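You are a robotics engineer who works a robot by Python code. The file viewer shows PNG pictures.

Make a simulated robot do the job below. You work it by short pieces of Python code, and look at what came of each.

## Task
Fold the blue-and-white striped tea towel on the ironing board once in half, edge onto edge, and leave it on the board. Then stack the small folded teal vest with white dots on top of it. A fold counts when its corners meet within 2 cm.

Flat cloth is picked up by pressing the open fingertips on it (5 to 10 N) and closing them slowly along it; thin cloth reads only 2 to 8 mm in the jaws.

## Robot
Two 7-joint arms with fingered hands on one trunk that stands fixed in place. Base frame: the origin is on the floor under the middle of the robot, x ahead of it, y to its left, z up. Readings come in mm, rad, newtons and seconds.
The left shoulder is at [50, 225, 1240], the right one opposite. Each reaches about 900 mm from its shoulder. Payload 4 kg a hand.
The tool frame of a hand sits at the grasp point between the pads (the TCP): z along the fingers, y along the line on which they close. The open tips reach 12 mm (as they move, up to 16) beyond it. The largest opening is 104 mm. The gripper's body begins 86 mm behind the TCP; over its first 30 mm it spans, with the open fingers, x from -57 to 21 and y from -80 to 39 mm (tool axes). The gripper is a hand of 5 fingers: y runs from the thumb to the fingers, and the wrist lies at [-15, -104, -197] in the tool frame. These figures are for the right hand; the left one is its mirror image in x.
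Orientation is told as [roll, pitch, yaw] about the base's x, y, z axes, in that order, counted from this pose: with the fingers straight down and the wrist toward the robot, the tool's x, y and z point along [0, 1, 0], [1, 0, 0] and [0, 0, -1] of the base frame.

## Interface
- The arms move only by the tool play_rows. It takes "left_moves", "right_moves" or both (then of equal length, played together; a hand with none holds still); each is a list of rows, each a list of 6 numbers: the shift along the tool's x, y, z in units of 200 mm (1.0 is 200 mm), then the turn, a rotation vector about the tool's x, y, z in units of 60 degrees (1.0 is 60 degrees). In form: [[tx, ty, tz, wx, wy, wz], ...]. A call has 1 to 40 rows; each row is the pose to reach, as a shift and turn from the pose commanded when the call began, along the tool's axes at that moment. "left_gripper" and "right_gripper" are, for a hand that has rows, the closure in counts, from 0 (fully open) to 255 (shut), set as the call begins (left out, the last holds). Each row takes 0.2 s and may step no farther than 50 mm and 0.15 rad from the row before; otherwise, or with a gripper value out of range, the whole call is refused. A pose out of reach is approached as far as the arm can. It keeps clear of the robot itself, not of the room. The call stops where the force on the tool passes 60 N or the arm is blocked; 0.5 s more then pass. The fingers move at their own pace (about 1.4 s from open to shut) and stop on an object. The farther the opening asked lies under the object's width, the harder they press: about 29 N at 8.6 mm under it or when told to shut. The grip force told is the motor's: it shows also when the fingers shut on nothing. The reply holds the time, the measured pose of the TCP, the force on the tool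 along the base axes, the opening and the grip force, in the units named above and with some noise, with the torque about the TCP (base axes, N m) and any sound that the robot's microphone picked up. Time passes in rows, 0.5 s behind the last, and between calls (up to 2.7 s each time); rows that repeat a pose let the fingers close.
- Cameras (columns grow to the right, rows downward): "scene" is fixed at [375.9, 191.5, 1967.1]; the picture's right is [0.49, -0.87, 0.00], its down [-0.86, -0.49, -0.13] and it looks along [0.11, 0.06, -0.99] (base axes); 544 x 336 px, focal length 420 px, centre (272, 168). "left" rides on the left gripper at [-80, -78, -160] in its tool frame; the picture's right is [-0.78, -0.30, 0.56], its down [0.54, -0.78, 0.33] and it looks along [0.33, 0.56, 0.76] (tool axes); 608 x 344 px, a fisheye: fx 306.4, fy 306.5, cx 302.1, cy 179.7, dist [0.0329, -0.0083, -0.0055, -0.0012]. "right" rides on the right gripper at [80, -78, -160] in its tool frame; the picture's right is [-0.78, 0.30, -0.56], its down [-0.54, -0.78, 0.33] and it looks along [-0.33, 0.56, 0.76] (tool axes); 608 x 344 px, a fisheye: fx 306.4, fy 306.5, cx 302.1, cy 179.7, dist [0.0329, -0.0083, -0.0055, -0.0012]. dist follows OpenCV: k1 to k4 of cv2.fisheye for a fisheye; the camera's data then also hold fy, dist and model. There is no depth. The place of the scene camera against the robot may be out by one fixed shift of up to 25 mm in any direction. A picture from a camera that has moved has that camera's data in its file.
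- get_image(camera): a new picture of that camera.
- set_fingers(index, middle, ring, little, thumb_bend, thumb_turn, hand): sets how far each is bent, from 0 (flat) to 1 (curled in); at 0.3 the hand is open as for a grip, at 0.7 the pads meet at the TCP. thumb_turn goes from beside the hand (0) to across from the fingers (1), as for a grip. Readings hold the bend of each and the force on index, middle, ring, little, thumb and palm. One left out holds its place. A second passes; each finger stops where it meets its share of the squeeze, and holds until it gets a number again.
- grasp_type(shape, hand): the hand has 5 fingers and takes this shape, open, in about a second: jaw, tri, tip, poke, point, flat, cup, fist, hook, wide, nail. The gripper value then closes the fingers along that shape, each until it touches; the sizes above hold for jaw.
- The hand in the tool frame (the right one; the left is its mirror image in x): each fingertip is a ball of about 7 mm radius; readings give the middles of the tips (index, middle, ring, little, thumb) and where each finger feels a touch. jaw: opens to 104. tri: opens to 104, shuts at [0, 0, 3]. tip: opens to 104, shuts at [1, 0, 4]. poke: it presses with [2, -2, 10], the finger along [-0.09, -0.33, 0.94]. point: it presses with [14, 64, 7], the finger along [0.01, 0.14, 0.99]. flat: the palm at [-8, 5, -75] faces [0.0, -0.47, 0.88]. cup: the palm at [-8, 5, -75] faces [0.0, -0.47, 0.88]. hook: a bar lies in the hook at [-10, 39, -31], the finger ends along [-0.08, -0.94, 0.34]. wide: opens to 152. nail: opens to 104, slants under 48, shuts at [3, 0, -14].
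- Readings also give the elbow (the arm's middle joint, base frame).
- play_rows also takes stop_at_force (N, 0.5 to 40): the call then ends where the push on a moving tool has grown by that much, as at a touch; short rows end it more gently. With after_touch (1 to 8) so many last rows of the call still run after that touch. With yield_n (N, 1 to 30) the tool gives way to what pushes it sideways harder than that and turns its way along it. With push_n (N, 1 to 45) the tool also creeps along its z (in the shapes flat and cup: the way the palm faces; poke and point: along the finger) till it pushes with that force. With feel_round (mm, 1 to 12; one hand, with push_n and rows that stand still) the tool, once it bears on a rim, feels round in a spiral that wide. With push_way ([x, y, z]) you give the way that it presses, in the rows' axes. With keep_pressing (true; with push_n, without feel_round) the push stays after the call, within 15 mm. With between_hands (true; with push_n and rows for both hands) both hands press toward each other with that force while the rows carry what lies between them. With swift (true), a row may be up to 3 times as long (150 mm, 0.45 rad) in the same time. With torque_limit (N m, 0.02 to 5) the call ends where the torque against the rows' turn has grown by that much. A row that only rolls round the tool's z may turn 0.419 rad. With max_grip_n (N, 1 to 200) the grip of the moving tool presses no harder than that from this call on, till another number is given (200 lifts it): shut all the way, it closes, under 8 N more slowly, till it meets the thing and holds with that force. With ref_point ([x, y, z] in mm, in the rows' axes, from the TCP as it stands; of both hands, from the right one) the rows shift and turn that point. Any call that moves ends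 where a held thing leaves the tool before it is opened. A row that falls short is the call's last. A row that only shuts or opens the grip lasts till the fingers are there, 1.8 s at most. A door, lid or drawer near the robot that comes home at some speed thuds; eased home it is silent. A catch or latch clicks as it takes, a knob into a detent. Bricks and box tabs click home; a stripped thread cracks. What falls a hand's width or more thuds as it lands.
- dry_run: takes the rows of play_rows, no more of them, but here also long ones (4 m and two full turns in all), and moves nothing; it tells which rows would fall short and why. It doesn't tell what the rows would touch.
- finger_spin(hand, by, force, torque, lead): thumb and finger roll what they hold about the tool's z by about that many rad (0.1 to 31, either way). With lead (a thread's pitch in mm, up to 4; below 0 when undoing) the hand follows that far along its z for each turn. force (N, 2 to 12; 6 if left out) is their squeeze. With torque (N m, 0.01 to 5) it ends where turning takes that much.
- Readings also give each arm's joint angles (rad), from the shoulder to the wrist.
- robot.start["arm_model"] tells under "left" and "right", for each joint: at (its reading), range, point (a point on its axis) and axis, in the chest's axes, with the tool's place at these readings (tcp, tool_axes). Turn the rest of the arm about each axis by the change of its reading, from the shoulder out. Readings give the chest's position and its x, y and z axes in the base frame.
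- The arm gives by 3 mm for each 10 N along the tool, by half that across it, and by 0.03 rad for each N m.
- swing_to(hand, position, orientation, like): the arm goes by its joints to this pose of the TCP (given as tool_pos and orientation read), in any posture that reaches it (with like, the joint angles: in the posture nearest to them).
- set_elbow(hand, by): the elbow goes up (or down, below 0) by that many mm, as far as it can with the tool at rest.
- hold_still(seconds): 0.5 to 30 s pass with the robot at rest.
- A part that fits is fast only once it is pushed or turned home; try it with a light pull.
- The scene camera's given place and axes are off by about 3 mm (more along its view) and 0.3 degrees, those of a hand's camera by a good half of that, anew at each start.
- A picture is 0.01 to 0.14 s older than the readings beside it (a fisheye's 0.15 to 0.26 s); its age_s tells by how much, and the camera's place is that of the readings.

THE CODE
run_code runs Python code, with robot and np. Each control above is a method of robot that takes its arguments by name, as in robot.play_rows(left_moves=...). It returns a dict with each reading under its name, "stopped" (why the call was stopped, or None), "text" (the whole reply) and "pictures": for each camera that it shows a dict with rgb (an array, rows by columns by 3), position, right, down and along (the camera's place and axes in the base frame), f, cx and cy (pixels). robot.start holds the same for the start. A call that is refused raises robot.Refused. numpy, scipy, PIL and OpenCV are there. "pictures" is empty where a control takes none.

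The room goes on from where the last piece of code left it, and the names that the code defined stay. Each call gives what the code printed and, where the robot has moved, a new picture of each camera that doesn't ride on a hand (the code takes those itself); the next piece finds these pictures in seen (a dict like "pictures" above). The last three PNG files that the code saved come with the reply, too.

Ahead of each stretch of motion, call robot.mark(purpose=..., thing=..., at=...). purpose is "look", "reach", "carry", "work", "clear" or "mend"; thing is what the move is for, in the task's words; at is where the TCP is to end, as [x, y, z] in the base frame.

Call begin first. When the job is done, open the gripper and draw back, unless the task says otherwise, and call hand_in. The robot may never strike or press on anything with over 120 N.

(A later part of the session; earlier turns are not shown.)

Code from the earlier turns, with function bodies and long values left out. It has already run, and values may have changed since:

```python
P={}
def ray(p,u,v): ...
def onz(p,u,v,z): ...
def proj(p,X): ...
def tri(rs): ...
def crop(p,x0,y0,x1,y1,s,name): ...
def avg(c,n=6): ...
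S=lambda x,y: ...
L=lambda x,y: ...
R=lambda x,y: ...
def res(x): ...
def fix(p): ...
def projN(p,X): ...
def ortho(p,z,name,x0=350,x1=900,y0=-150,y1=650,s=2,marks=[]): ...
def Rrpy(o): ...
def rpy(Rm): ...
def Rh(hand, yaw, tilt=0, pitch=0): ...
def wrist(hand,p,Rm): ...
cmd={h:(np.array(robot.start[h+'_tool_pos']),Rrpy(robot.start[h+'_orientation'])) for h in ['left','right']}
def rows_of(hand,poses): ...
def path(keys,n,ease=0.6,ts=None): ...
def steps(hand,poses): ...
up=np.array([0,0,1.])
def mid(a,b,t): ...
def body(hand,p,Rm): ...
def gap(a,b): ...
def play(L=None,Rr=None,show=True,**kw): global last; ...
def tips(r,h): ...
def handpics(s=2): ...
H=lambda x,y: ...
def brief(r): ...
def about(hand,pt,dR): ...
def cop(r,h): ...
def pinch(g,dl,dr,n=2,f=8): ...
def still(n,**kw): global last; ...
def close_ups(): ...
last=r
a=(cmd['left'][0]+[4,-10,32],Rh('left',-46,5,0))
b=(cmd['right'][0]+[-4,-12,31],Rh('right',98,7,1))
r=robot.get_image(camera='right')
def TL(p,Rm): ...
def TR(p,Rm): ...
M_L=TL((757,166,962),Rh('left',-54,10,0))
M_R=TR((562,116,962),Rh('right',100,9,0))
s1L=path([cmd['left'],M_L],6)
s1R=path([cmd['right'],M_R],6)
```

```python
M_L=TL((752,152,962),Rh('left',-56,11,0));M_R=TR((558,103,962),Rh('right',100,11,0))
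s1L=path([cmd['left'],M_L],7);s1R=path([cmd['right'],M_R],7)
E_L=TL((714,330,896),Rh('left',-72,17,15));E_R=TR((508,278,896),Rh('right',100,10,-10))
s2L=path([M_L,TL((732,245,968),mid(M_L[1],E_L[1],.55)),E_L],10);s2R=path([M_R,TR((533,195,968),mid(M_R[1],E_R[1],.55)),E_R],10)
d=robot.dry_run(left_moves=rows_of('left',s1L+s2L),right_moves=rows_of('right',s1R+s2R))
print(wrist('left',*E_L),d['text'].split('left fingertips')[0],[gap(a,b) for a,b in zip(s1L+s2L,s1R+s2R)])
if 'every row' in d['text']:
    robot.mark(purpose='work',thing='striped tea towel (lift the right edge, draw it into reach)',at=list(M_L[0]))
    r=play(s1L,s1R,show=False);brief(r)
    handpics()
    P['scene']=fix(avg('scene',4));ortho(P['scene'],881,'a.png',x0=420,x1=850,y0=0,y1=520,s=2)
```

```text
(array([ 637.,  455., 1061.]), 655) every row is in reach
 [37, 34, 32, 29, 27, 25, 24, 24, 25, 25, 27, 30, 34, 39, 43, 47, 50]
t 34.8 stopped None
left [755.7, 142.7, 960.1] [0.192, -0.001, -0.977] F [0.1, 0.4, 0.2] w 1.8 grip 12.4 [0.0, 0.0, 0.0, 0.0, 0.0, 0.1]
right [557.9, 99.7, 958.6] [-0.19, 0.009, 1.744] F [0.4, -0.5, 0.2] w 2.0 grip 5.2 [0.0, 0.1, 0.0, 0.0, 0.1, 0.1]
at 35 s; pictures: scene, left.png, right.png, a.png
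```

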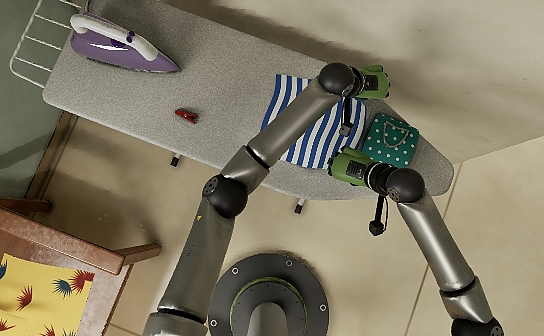

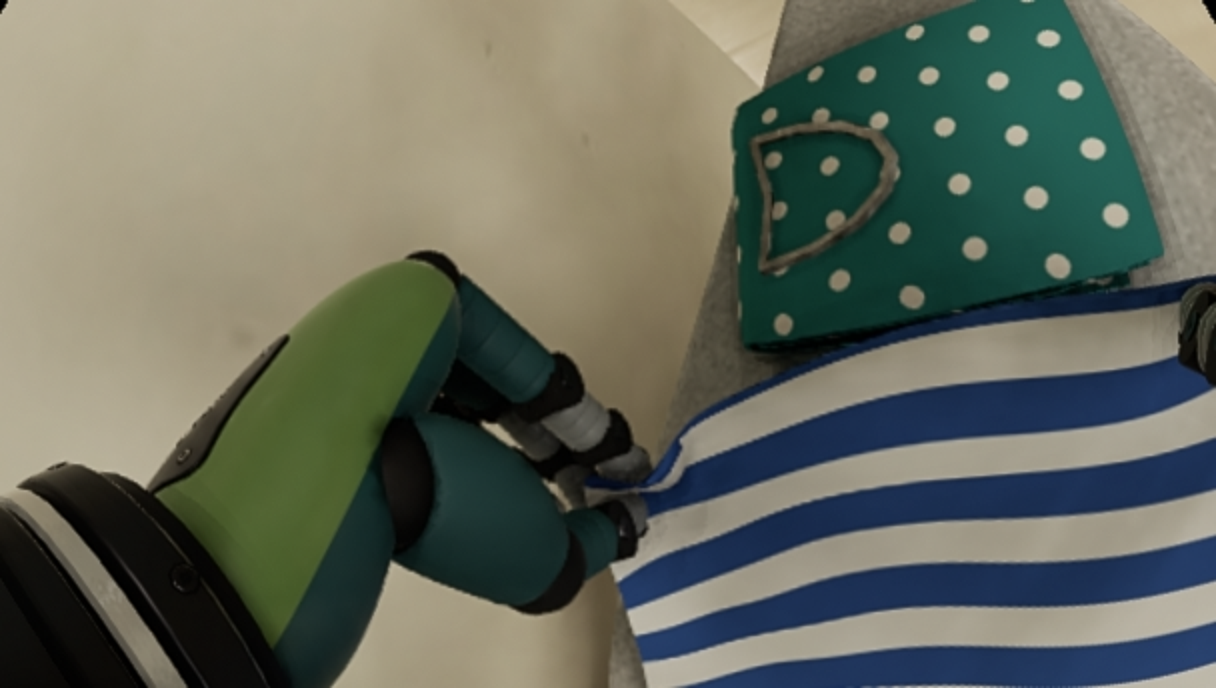

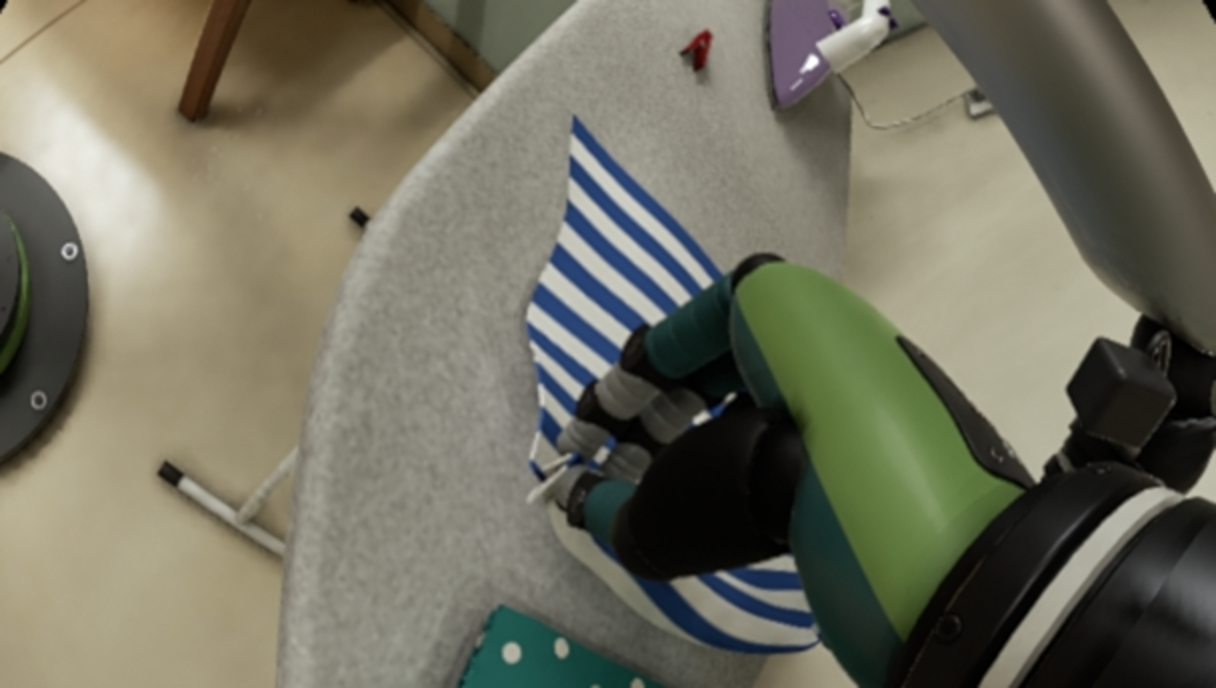

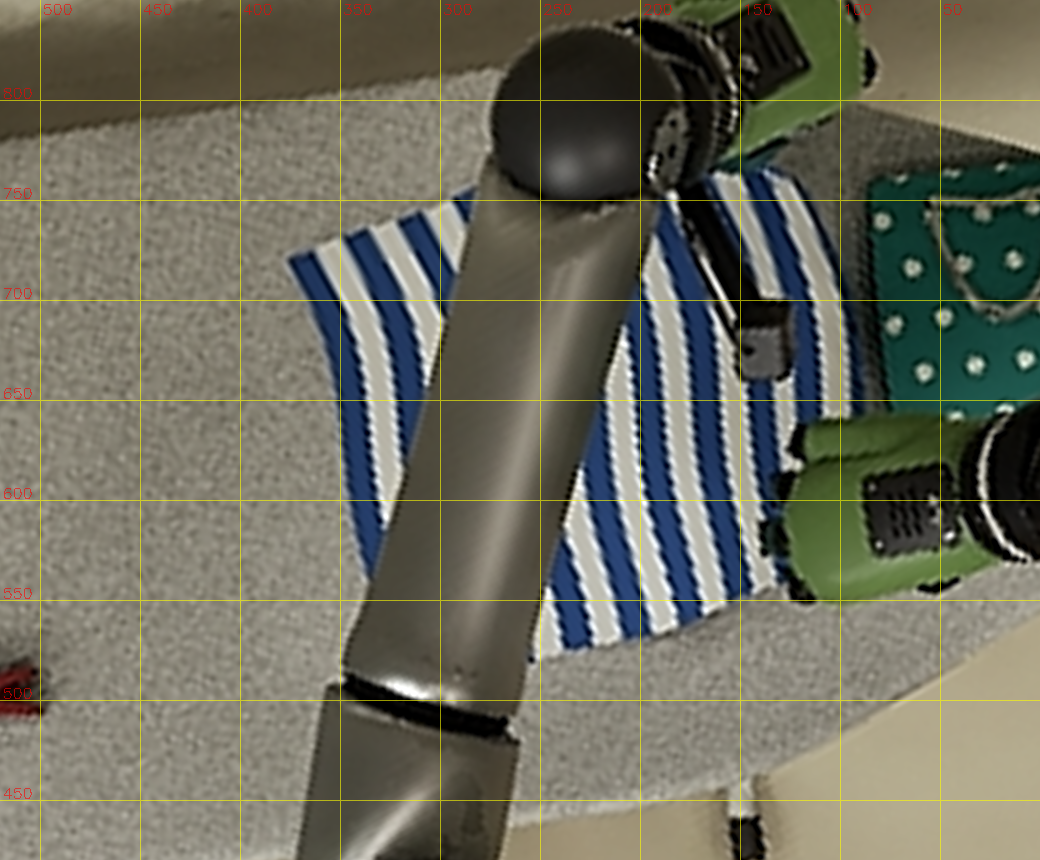

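```python
NLc=onz(P['right'],*H(573,115),881);print('NL',NLc)
E_L=TL((718,322,918),Rh('left',-72,17,15));E_R=TR((514,272,918),Rh('right',100,10,-8))
s2L=path([cmd['left'],TL((735,240,972),mid(cmd['left'][1],E_L[1],.55)),E_L],12);s2R=path([cmd['right'],TR((536,190,972),mid(cmd['right'][1],E_R[1],.55)),E_R],12)
F_L=TL((715,338,895),Rh('left',-72,17,15));F_R=TR((511,288,895),Rh('right',100,10,-6))
d=robot.dry_run(left_moves=rows_of('left',s2L+[F_L]),right_moves=rows_of('right',s2R+[F_R]))
print(d['text'].split('left fingertips')[0],[gap(a,b) for a,b in zip(s2L,s2R)])
if 'every row' in d['text']:
    robot.mark(purpose='work',thing='striped tea towel (fold right edge onto left edge)',at=list(E_L[0]))
    r=play(s2L,s2R,show=False);brief(r)
    handpics()
    P['scene']=fix(avg('scene',4));ortho(P['scene'],881,'a.png',x0=420,x1=850,y0=0,y1=520,s=2)
```

```text
NL [478.56155092 312.74269066 881.        ]
every row is in reach
 [24, 25, 25, 26, 28, 31, 35, 38, 42, 45, 48, 50]
t 37.6 stopped None
left [718.3, 311.7, 919.6] [0.305, -0.257, -1.332] F [-3.0, -0.5, 0.0] w 1.8 grip 12.0 [0.0, 0.0, 0.0, 0.0, 0.1, 0.0]
right [515.7, 269.5, 913.6] [-0.181, 0.142, 1.722] F [2.8, -0.2, 0.2] w 0.1 grip 11.8 [0.0, 0.1, 0.0, 0.1, 0.0, 0.0]
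at 38 s; pictures: scene, left.png, right.png, a.png
```

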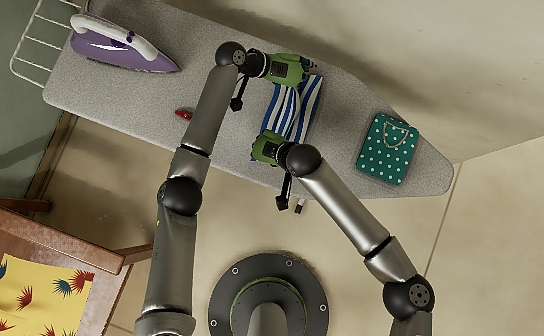

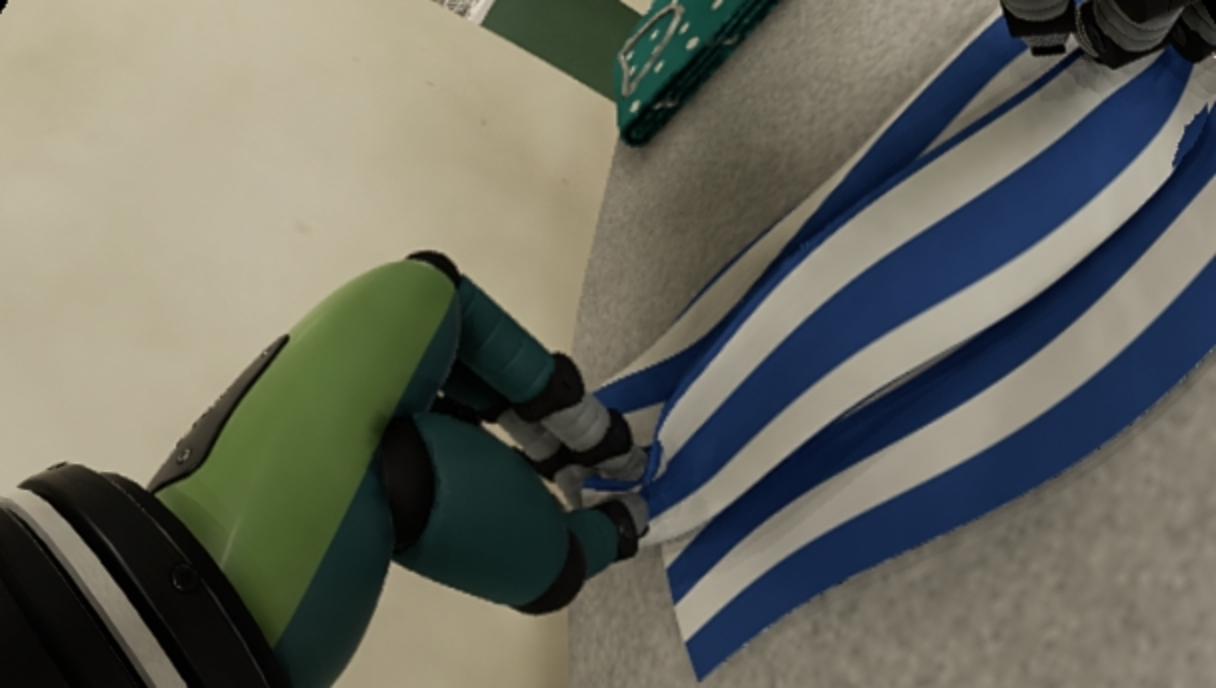

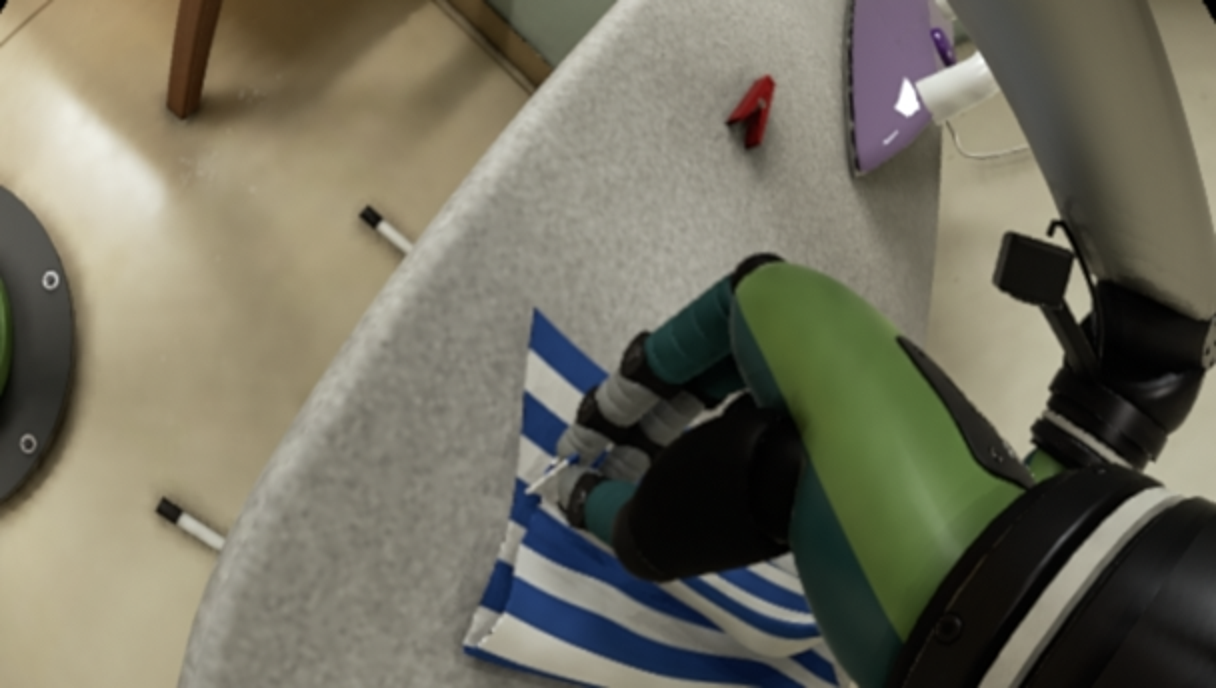

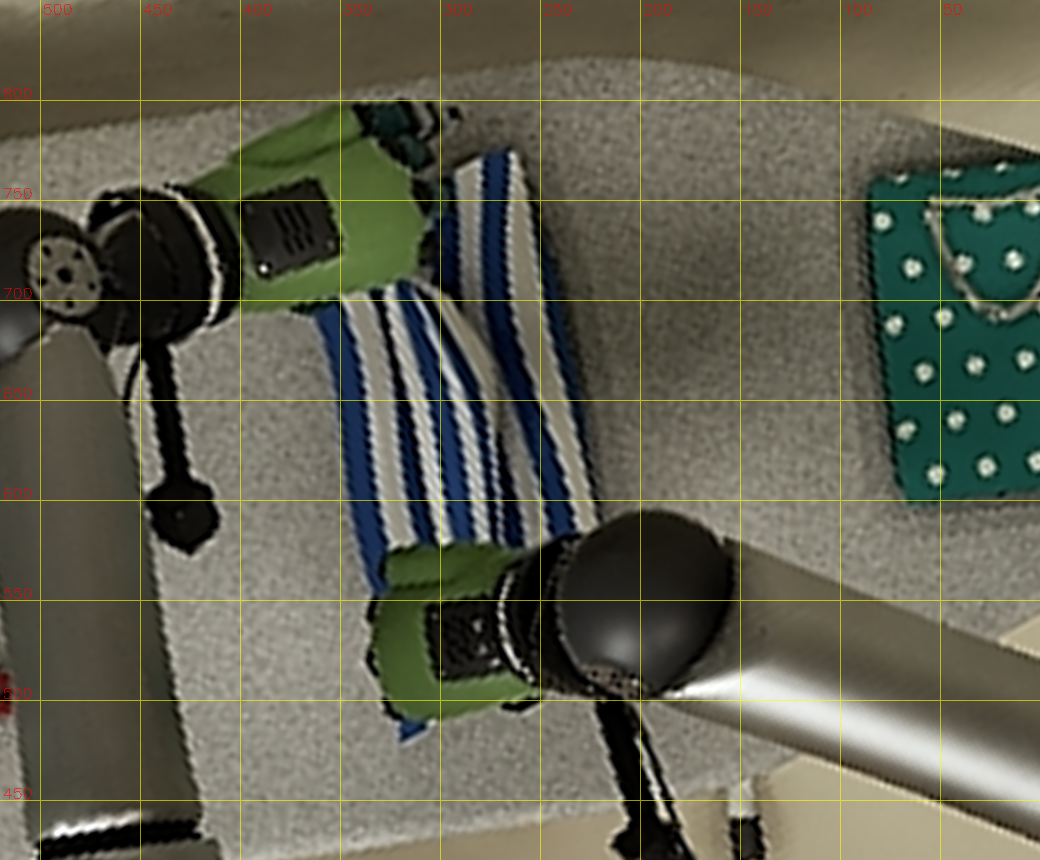

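```python
NLc=onz(P['right'],*H(534,307),881);FLc=onz(P['left'],*H(699,683),881);print(NLc,FLc)
vv=np.array([0.225,-0.974,0])
def PN(d,h): return np.array([508.5,324,881.])+d*vv+h*up
def PF(d,h): return np.array([704.5,373,881.])+d*vv+h*up
RL0=cmd['left'][1];RR0=cmd['right'][1];RL1=Rh('left',-58,12,0);RR1=Rh('right',100,11,0)
wp=[(98,88,.3),(160,102,.65),(222,76,.95),(224,50,1)]
ts=[0,.27,.54,.85,1]
mL=path([cmd['left']]+[TL(PF(d,h),mid(RL0,RL1,t)) for d,h,t in wp],14,ts=ts)
mR=path([cmd['right']]+[TR(PN(d,h),mid(RR0,RR1,t)) for d,h,t in wp],14,ts=ts)
d=robot.dry_run(left_moves=rows_of('left',mL),right_moves=rows_of('right',mR))
print(d['text'].split('left fingertips')[0],[gap(a,b) for a,b in zip(mL,mR)],steps('left',mL))
if 'every row' in d['text']:
    robot.mark(purpose='mend',thing='striped tea towel (lay the top layer back: crease was off the middle)',at=list(mL[-1][0]))
    r=play(mL,mR,show=False);brief(r)
    handpics()
    P['scene']=fix(avg('scene',4));ortho(P['scene'],881,'a.png',x0=420,x1=850,y0=0,y1=520,s=2)
```

```text
[475.21020262 316.08603458 881.        ] [720.31855649 374.09342478 881.        ]
every row is in reach
 [47, 44, 40, 36, 32, 29, 27, 26, 25, 25, 25, 24, 24, 24] (np.float64(23.5), 0.049)
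t 41.1 stopped None
left [760.2, 144.8, 929.1] [0.213, -0.003, -1.013] F [-0.4, -0.7, 0.5] w 2.0 grip 11.7 [0.0, 0.1, 0.1, 0.0, 0.0, 0.0]
right [559.0, 103.3, 928.9] [-0.189, 0.007, 1.739] F [1.1, -0.1, 1.2] w 0.0 grip 5.4 [0.0, 0.0, 0.0, 0.0, 0.0, 0.1]
at 41 s; pictures: scene, left.png, right.png, a.png
```

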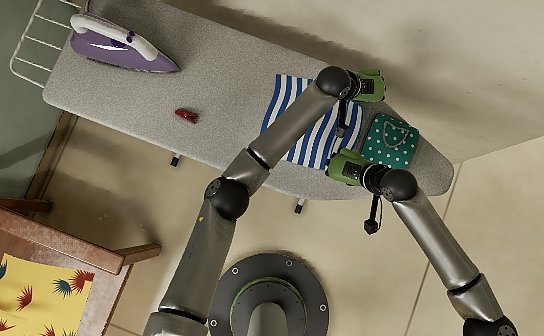

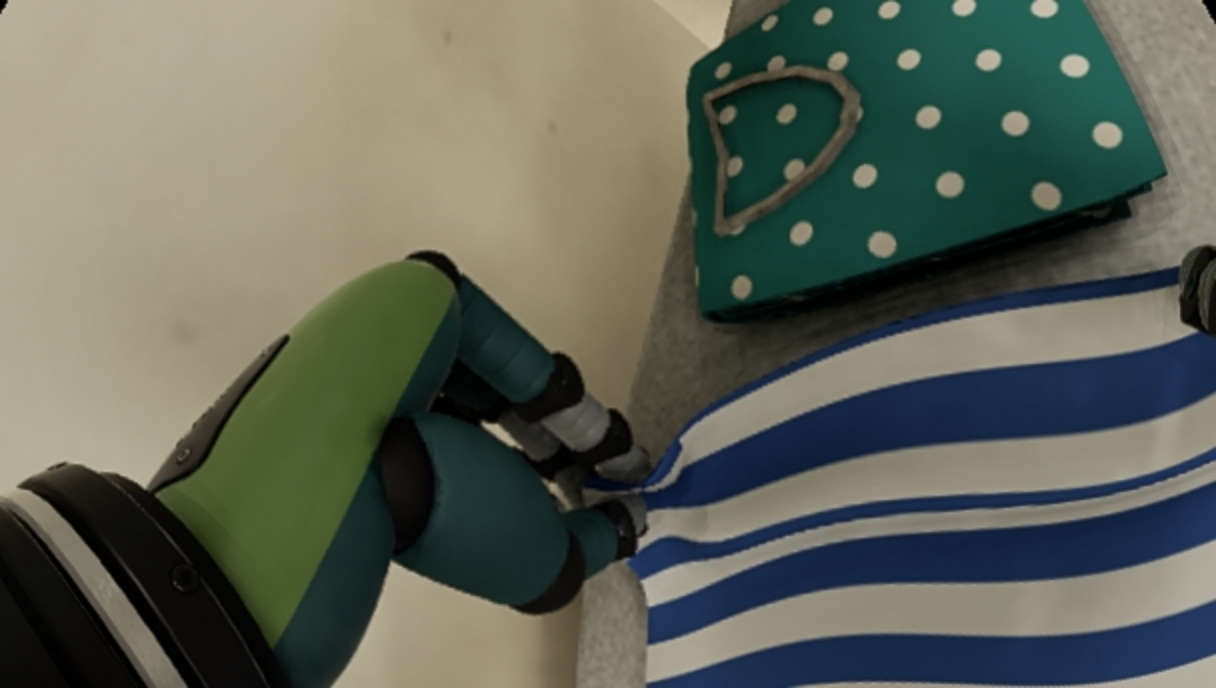

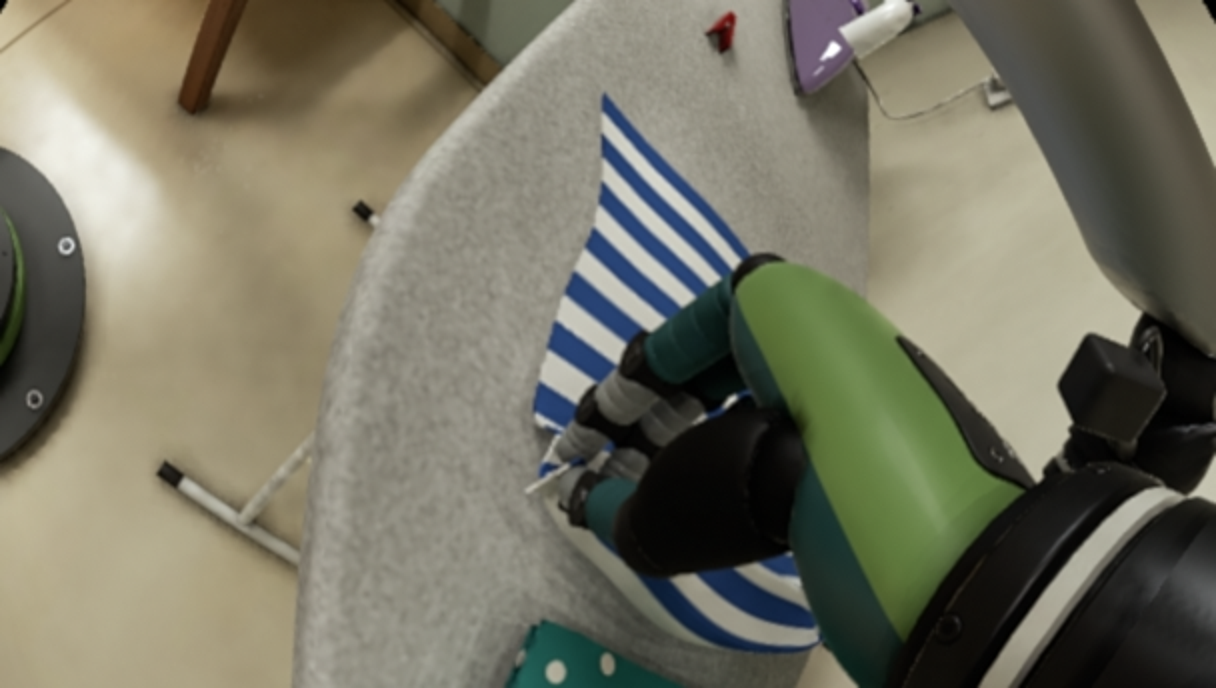

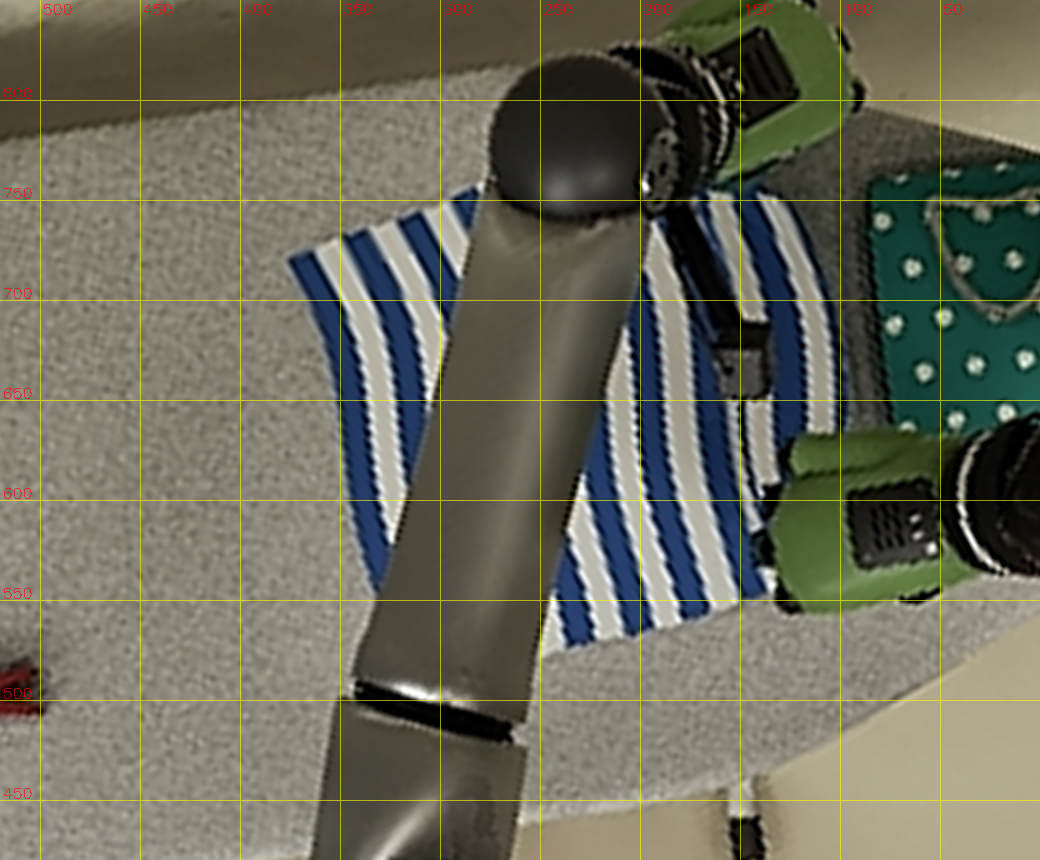

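```python
RL2=Rh('left',-72,17,16);RR2=Rh('right',100,10,-9)
wp=[(170,48,.35),(115,42,.7),(66,30,1)]
fL=path([cmd['left']]+[TL(PF(d,h),mid(RL1,RL2,t)) for d,h,t in wp],13)
fR=path([cmd['right']]+[TR(PN(d,h),mid(RR1,RR2,t)) for d,h,t in wp],13)
d=robot.dry_run(left_moves=rows_of('left',fL),right_moves=rows_of('right',fR))
print(d['text'].split('left fingertips')[0],[gap(a,b) for a,b in zip(fL,fR)],steps('left',fL))
def look():
    handpics()
    P['scene']=fix(avg('scene',4));ortho(P['scene'],883,'a.png',x0=420,x1=850,y0=100,y1=460,s=3)
if 'every row' in d['text']:
    robot.mark(purpose='work',thing='striped tea towel (fold right edge onto left edge)',at=list(fL[-1][0]))
    r=play(fL,fR,show=False);brief(r);look()
```

```text
every row is in reach
 [24, 25, 25, 25, 26, 28, 31, 34, 37, 40, 43, 45, 47] (np.float64(16.8), 0.044)
t 44.4 stopped None
left [721.6, 297.6, 911.7] [0.308, -0.269, -1.342] F [-0.9, -0.7, -0.2] w 2.0 grip 11.9 [0.1, 0.1, 0.0, 0.0, 0.1, 0.0]
right [524.9, 258.5, 908.0] [-0.179, 0.168, 1.717] F [0.6, 0.3, 1.4] w 0.0 grip 5.3 [0.0, 0.0, 0.0, 0.1, 0.1, 0.0]
at 45 s; pictures: scene, left.png, right.png, a.png
```

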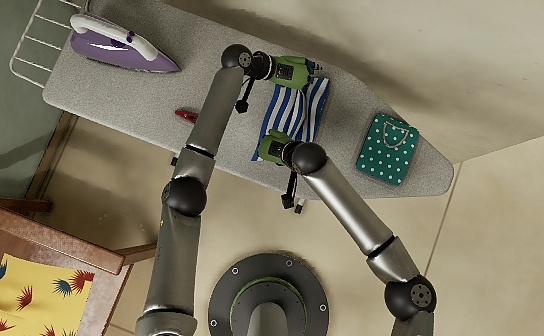

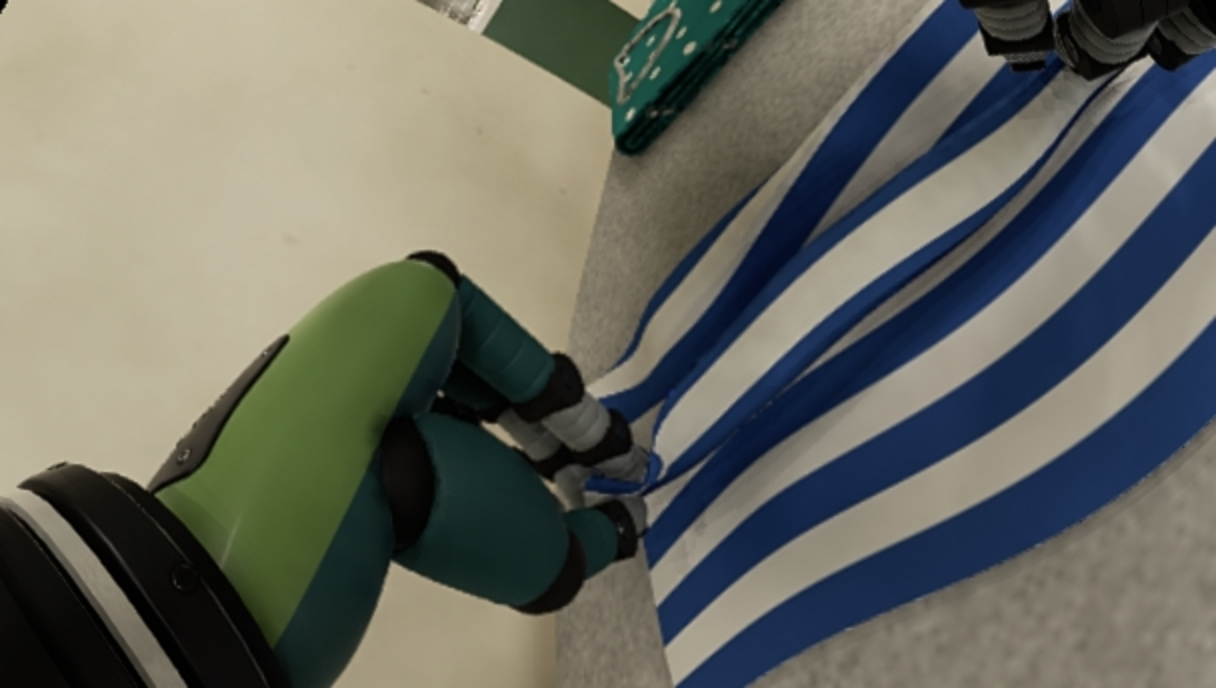

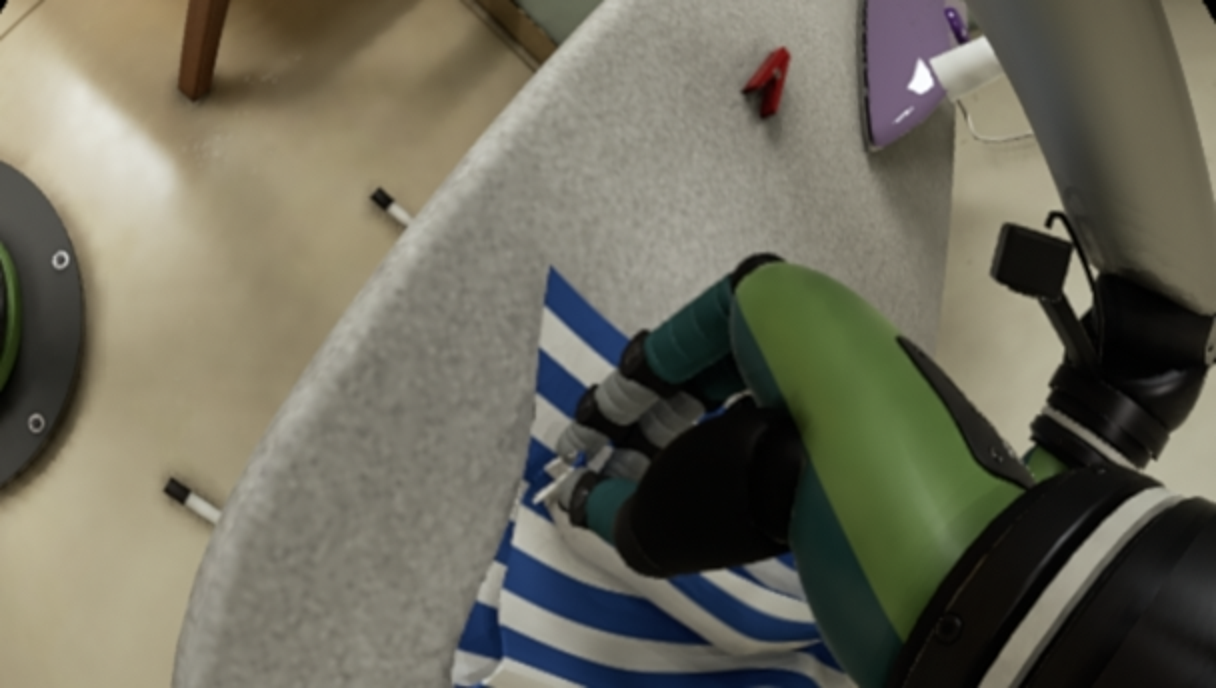

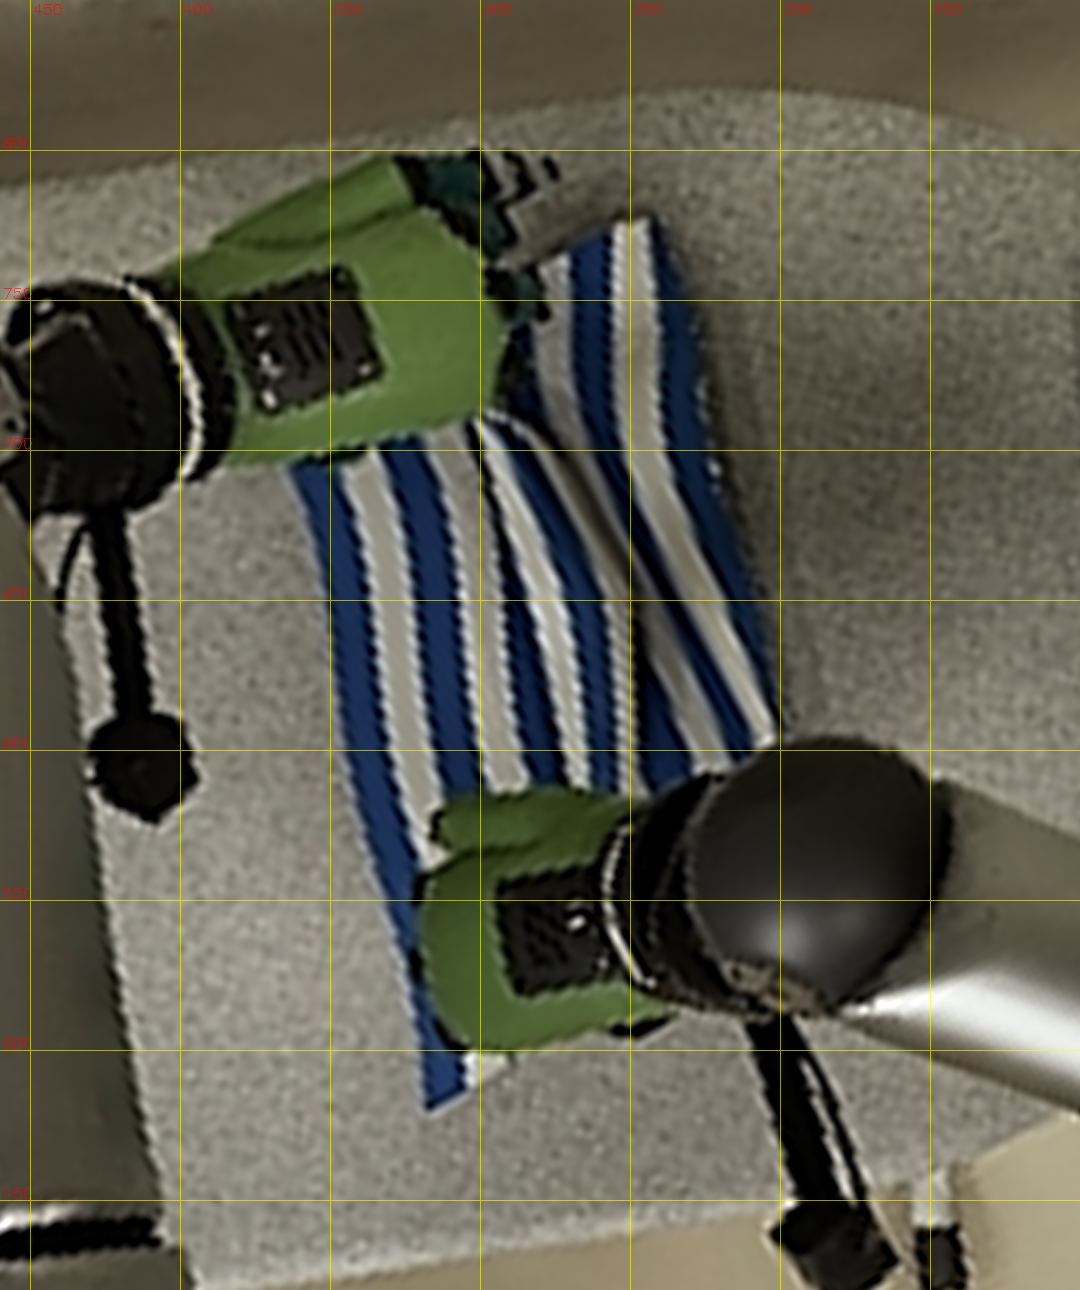

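```python
ortho(P['right'],884,'b.png',x0=450,x1=660,y0=150,y1=360,s=5)
ortho(P['left'],888,'c.png',x0=540,x1=820,y0=160,y1=400,s=4)
crop(P['scene'],245,60,345,170,10,'a.png')
```

```text
at 45 s; pictures: b.png, c.png, a.png
```

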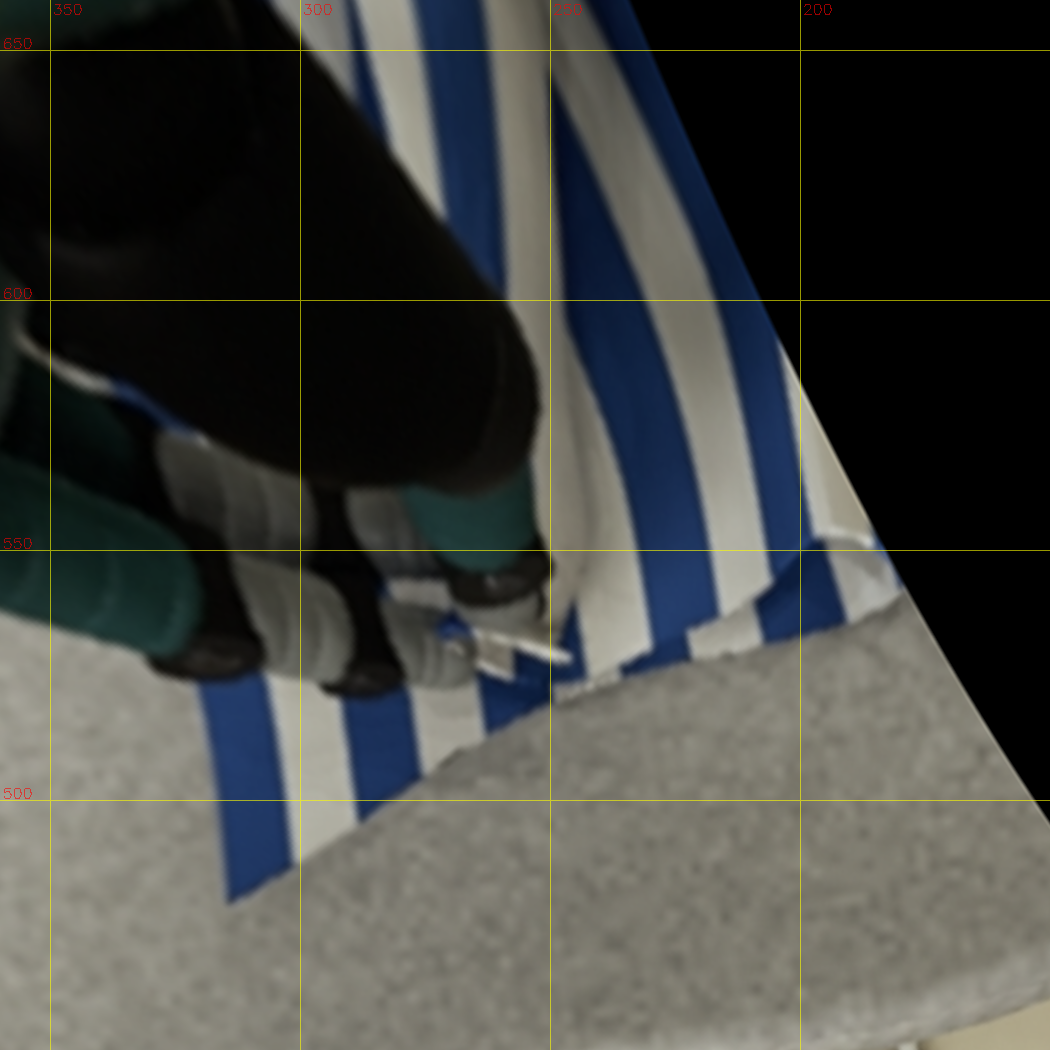

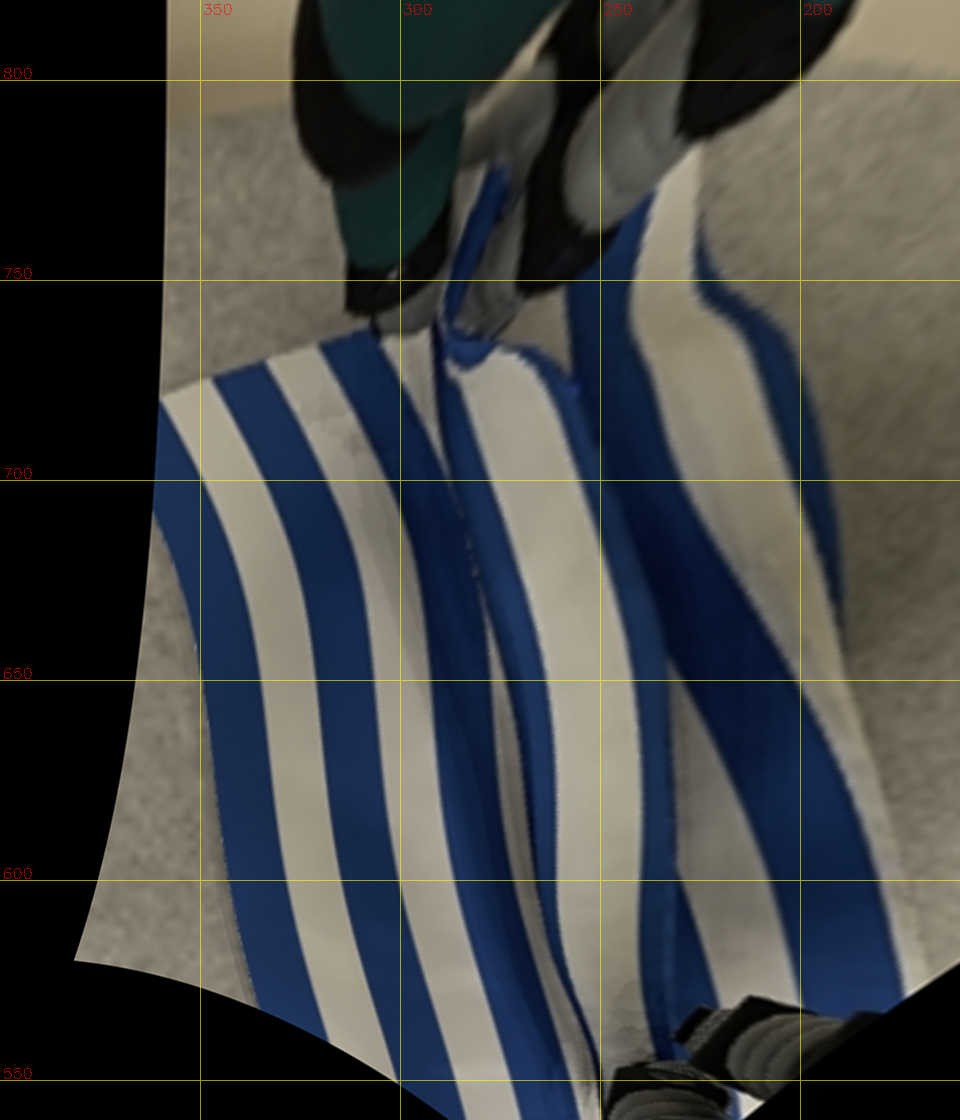

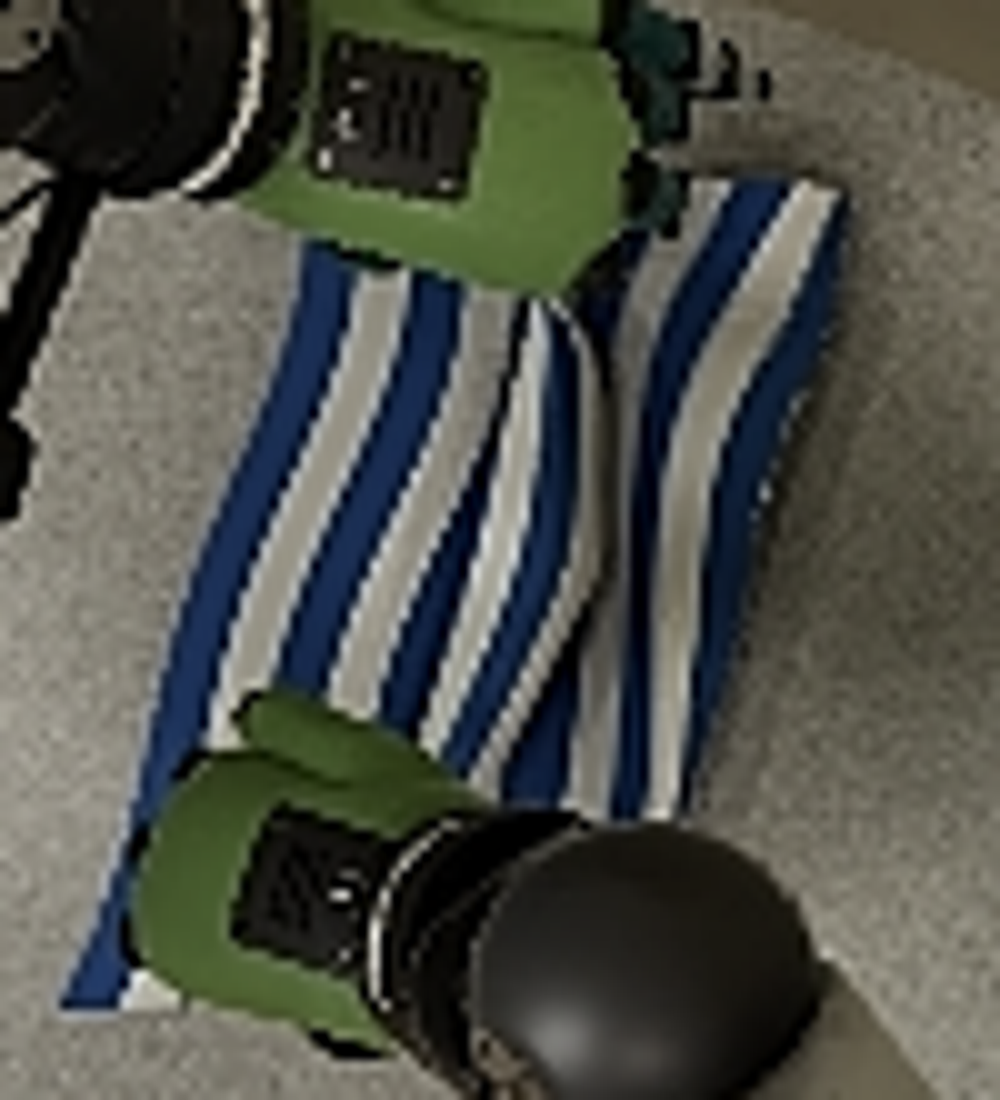

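```python
def intool(h,uv,axis,val):
    p=P[h];o,d=ray(p,*uv);pp,Rm=np.array(last[h+'_tool_pos']),Rrpy(last[h+'_orientation'])
    o=Rm.T@(o-pp);d=Rm.T@d;q=o+d*(val-o[axis])/d[axis];return q.round(1),(pp+Rm@q).round(1)
crop(P['right'],240,200,330,280,12,'a.png');crop(P['left'],270,195,360,275,12,'b.png')
for z in (6,10,14): print('NR corner',intool('right',H(535,502),2,z))
for y in (-3,0,3): print('apex near',intool('right',H(568,460),1,y))
for y in (-13,-10,-7): print('apex far',intool('left',H(586,483),1,y))
print(last['left_fingertips'],last['right_fingertips'])
```

```text
NR corner (array([ 10.8, -15.9,   6. ]), array([517.9, 240.3, 902.9]))
NR corner (array([  9.2, -14.4,  10. ]), array([520.1, 241.5, 899.1]))
NR corner (array([  7.5, -12.9,  14. ]), array([522.3, 242.7, 895.2]))
apex near (array([10.2, -3. , -4.7]), array([514.5, 254.5, 911.3]))
apex near (array([7.5, 0. , 1.4]), array([517.9, 257. , 905.3]))
apex near (array([4.8, 3. , 7.6]), array([521.4, 259.6, 899.3]))
apex far (array([ -9.2, -13. , -34.7]), array([698.2, 313.3, 937.5]))
apex far (array([ -5.7, -10. , -28.8]), array([704.1, 310.4, 933.8]))
apex far (array([ -2.3,  -7. , -22.8]), array([709.9, 307.6, 930.1]))
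[[-7.5, -0.6, 3.9], [10.2, -2.5, 2.6], [26.8, -0.3, -0.5], [43.1, 41.3, -12.4], [1.5, -15.1, 2.2]] [[6.1, 7.8, 4.7], [-11.0, 2.3, 3.3], [-26.8, 0.2, 1.3], [-43.4, 2.8, -12.2], [-0.7, -6.5, 1.2]]
at 45 s; pictures: a.png, b.png
```

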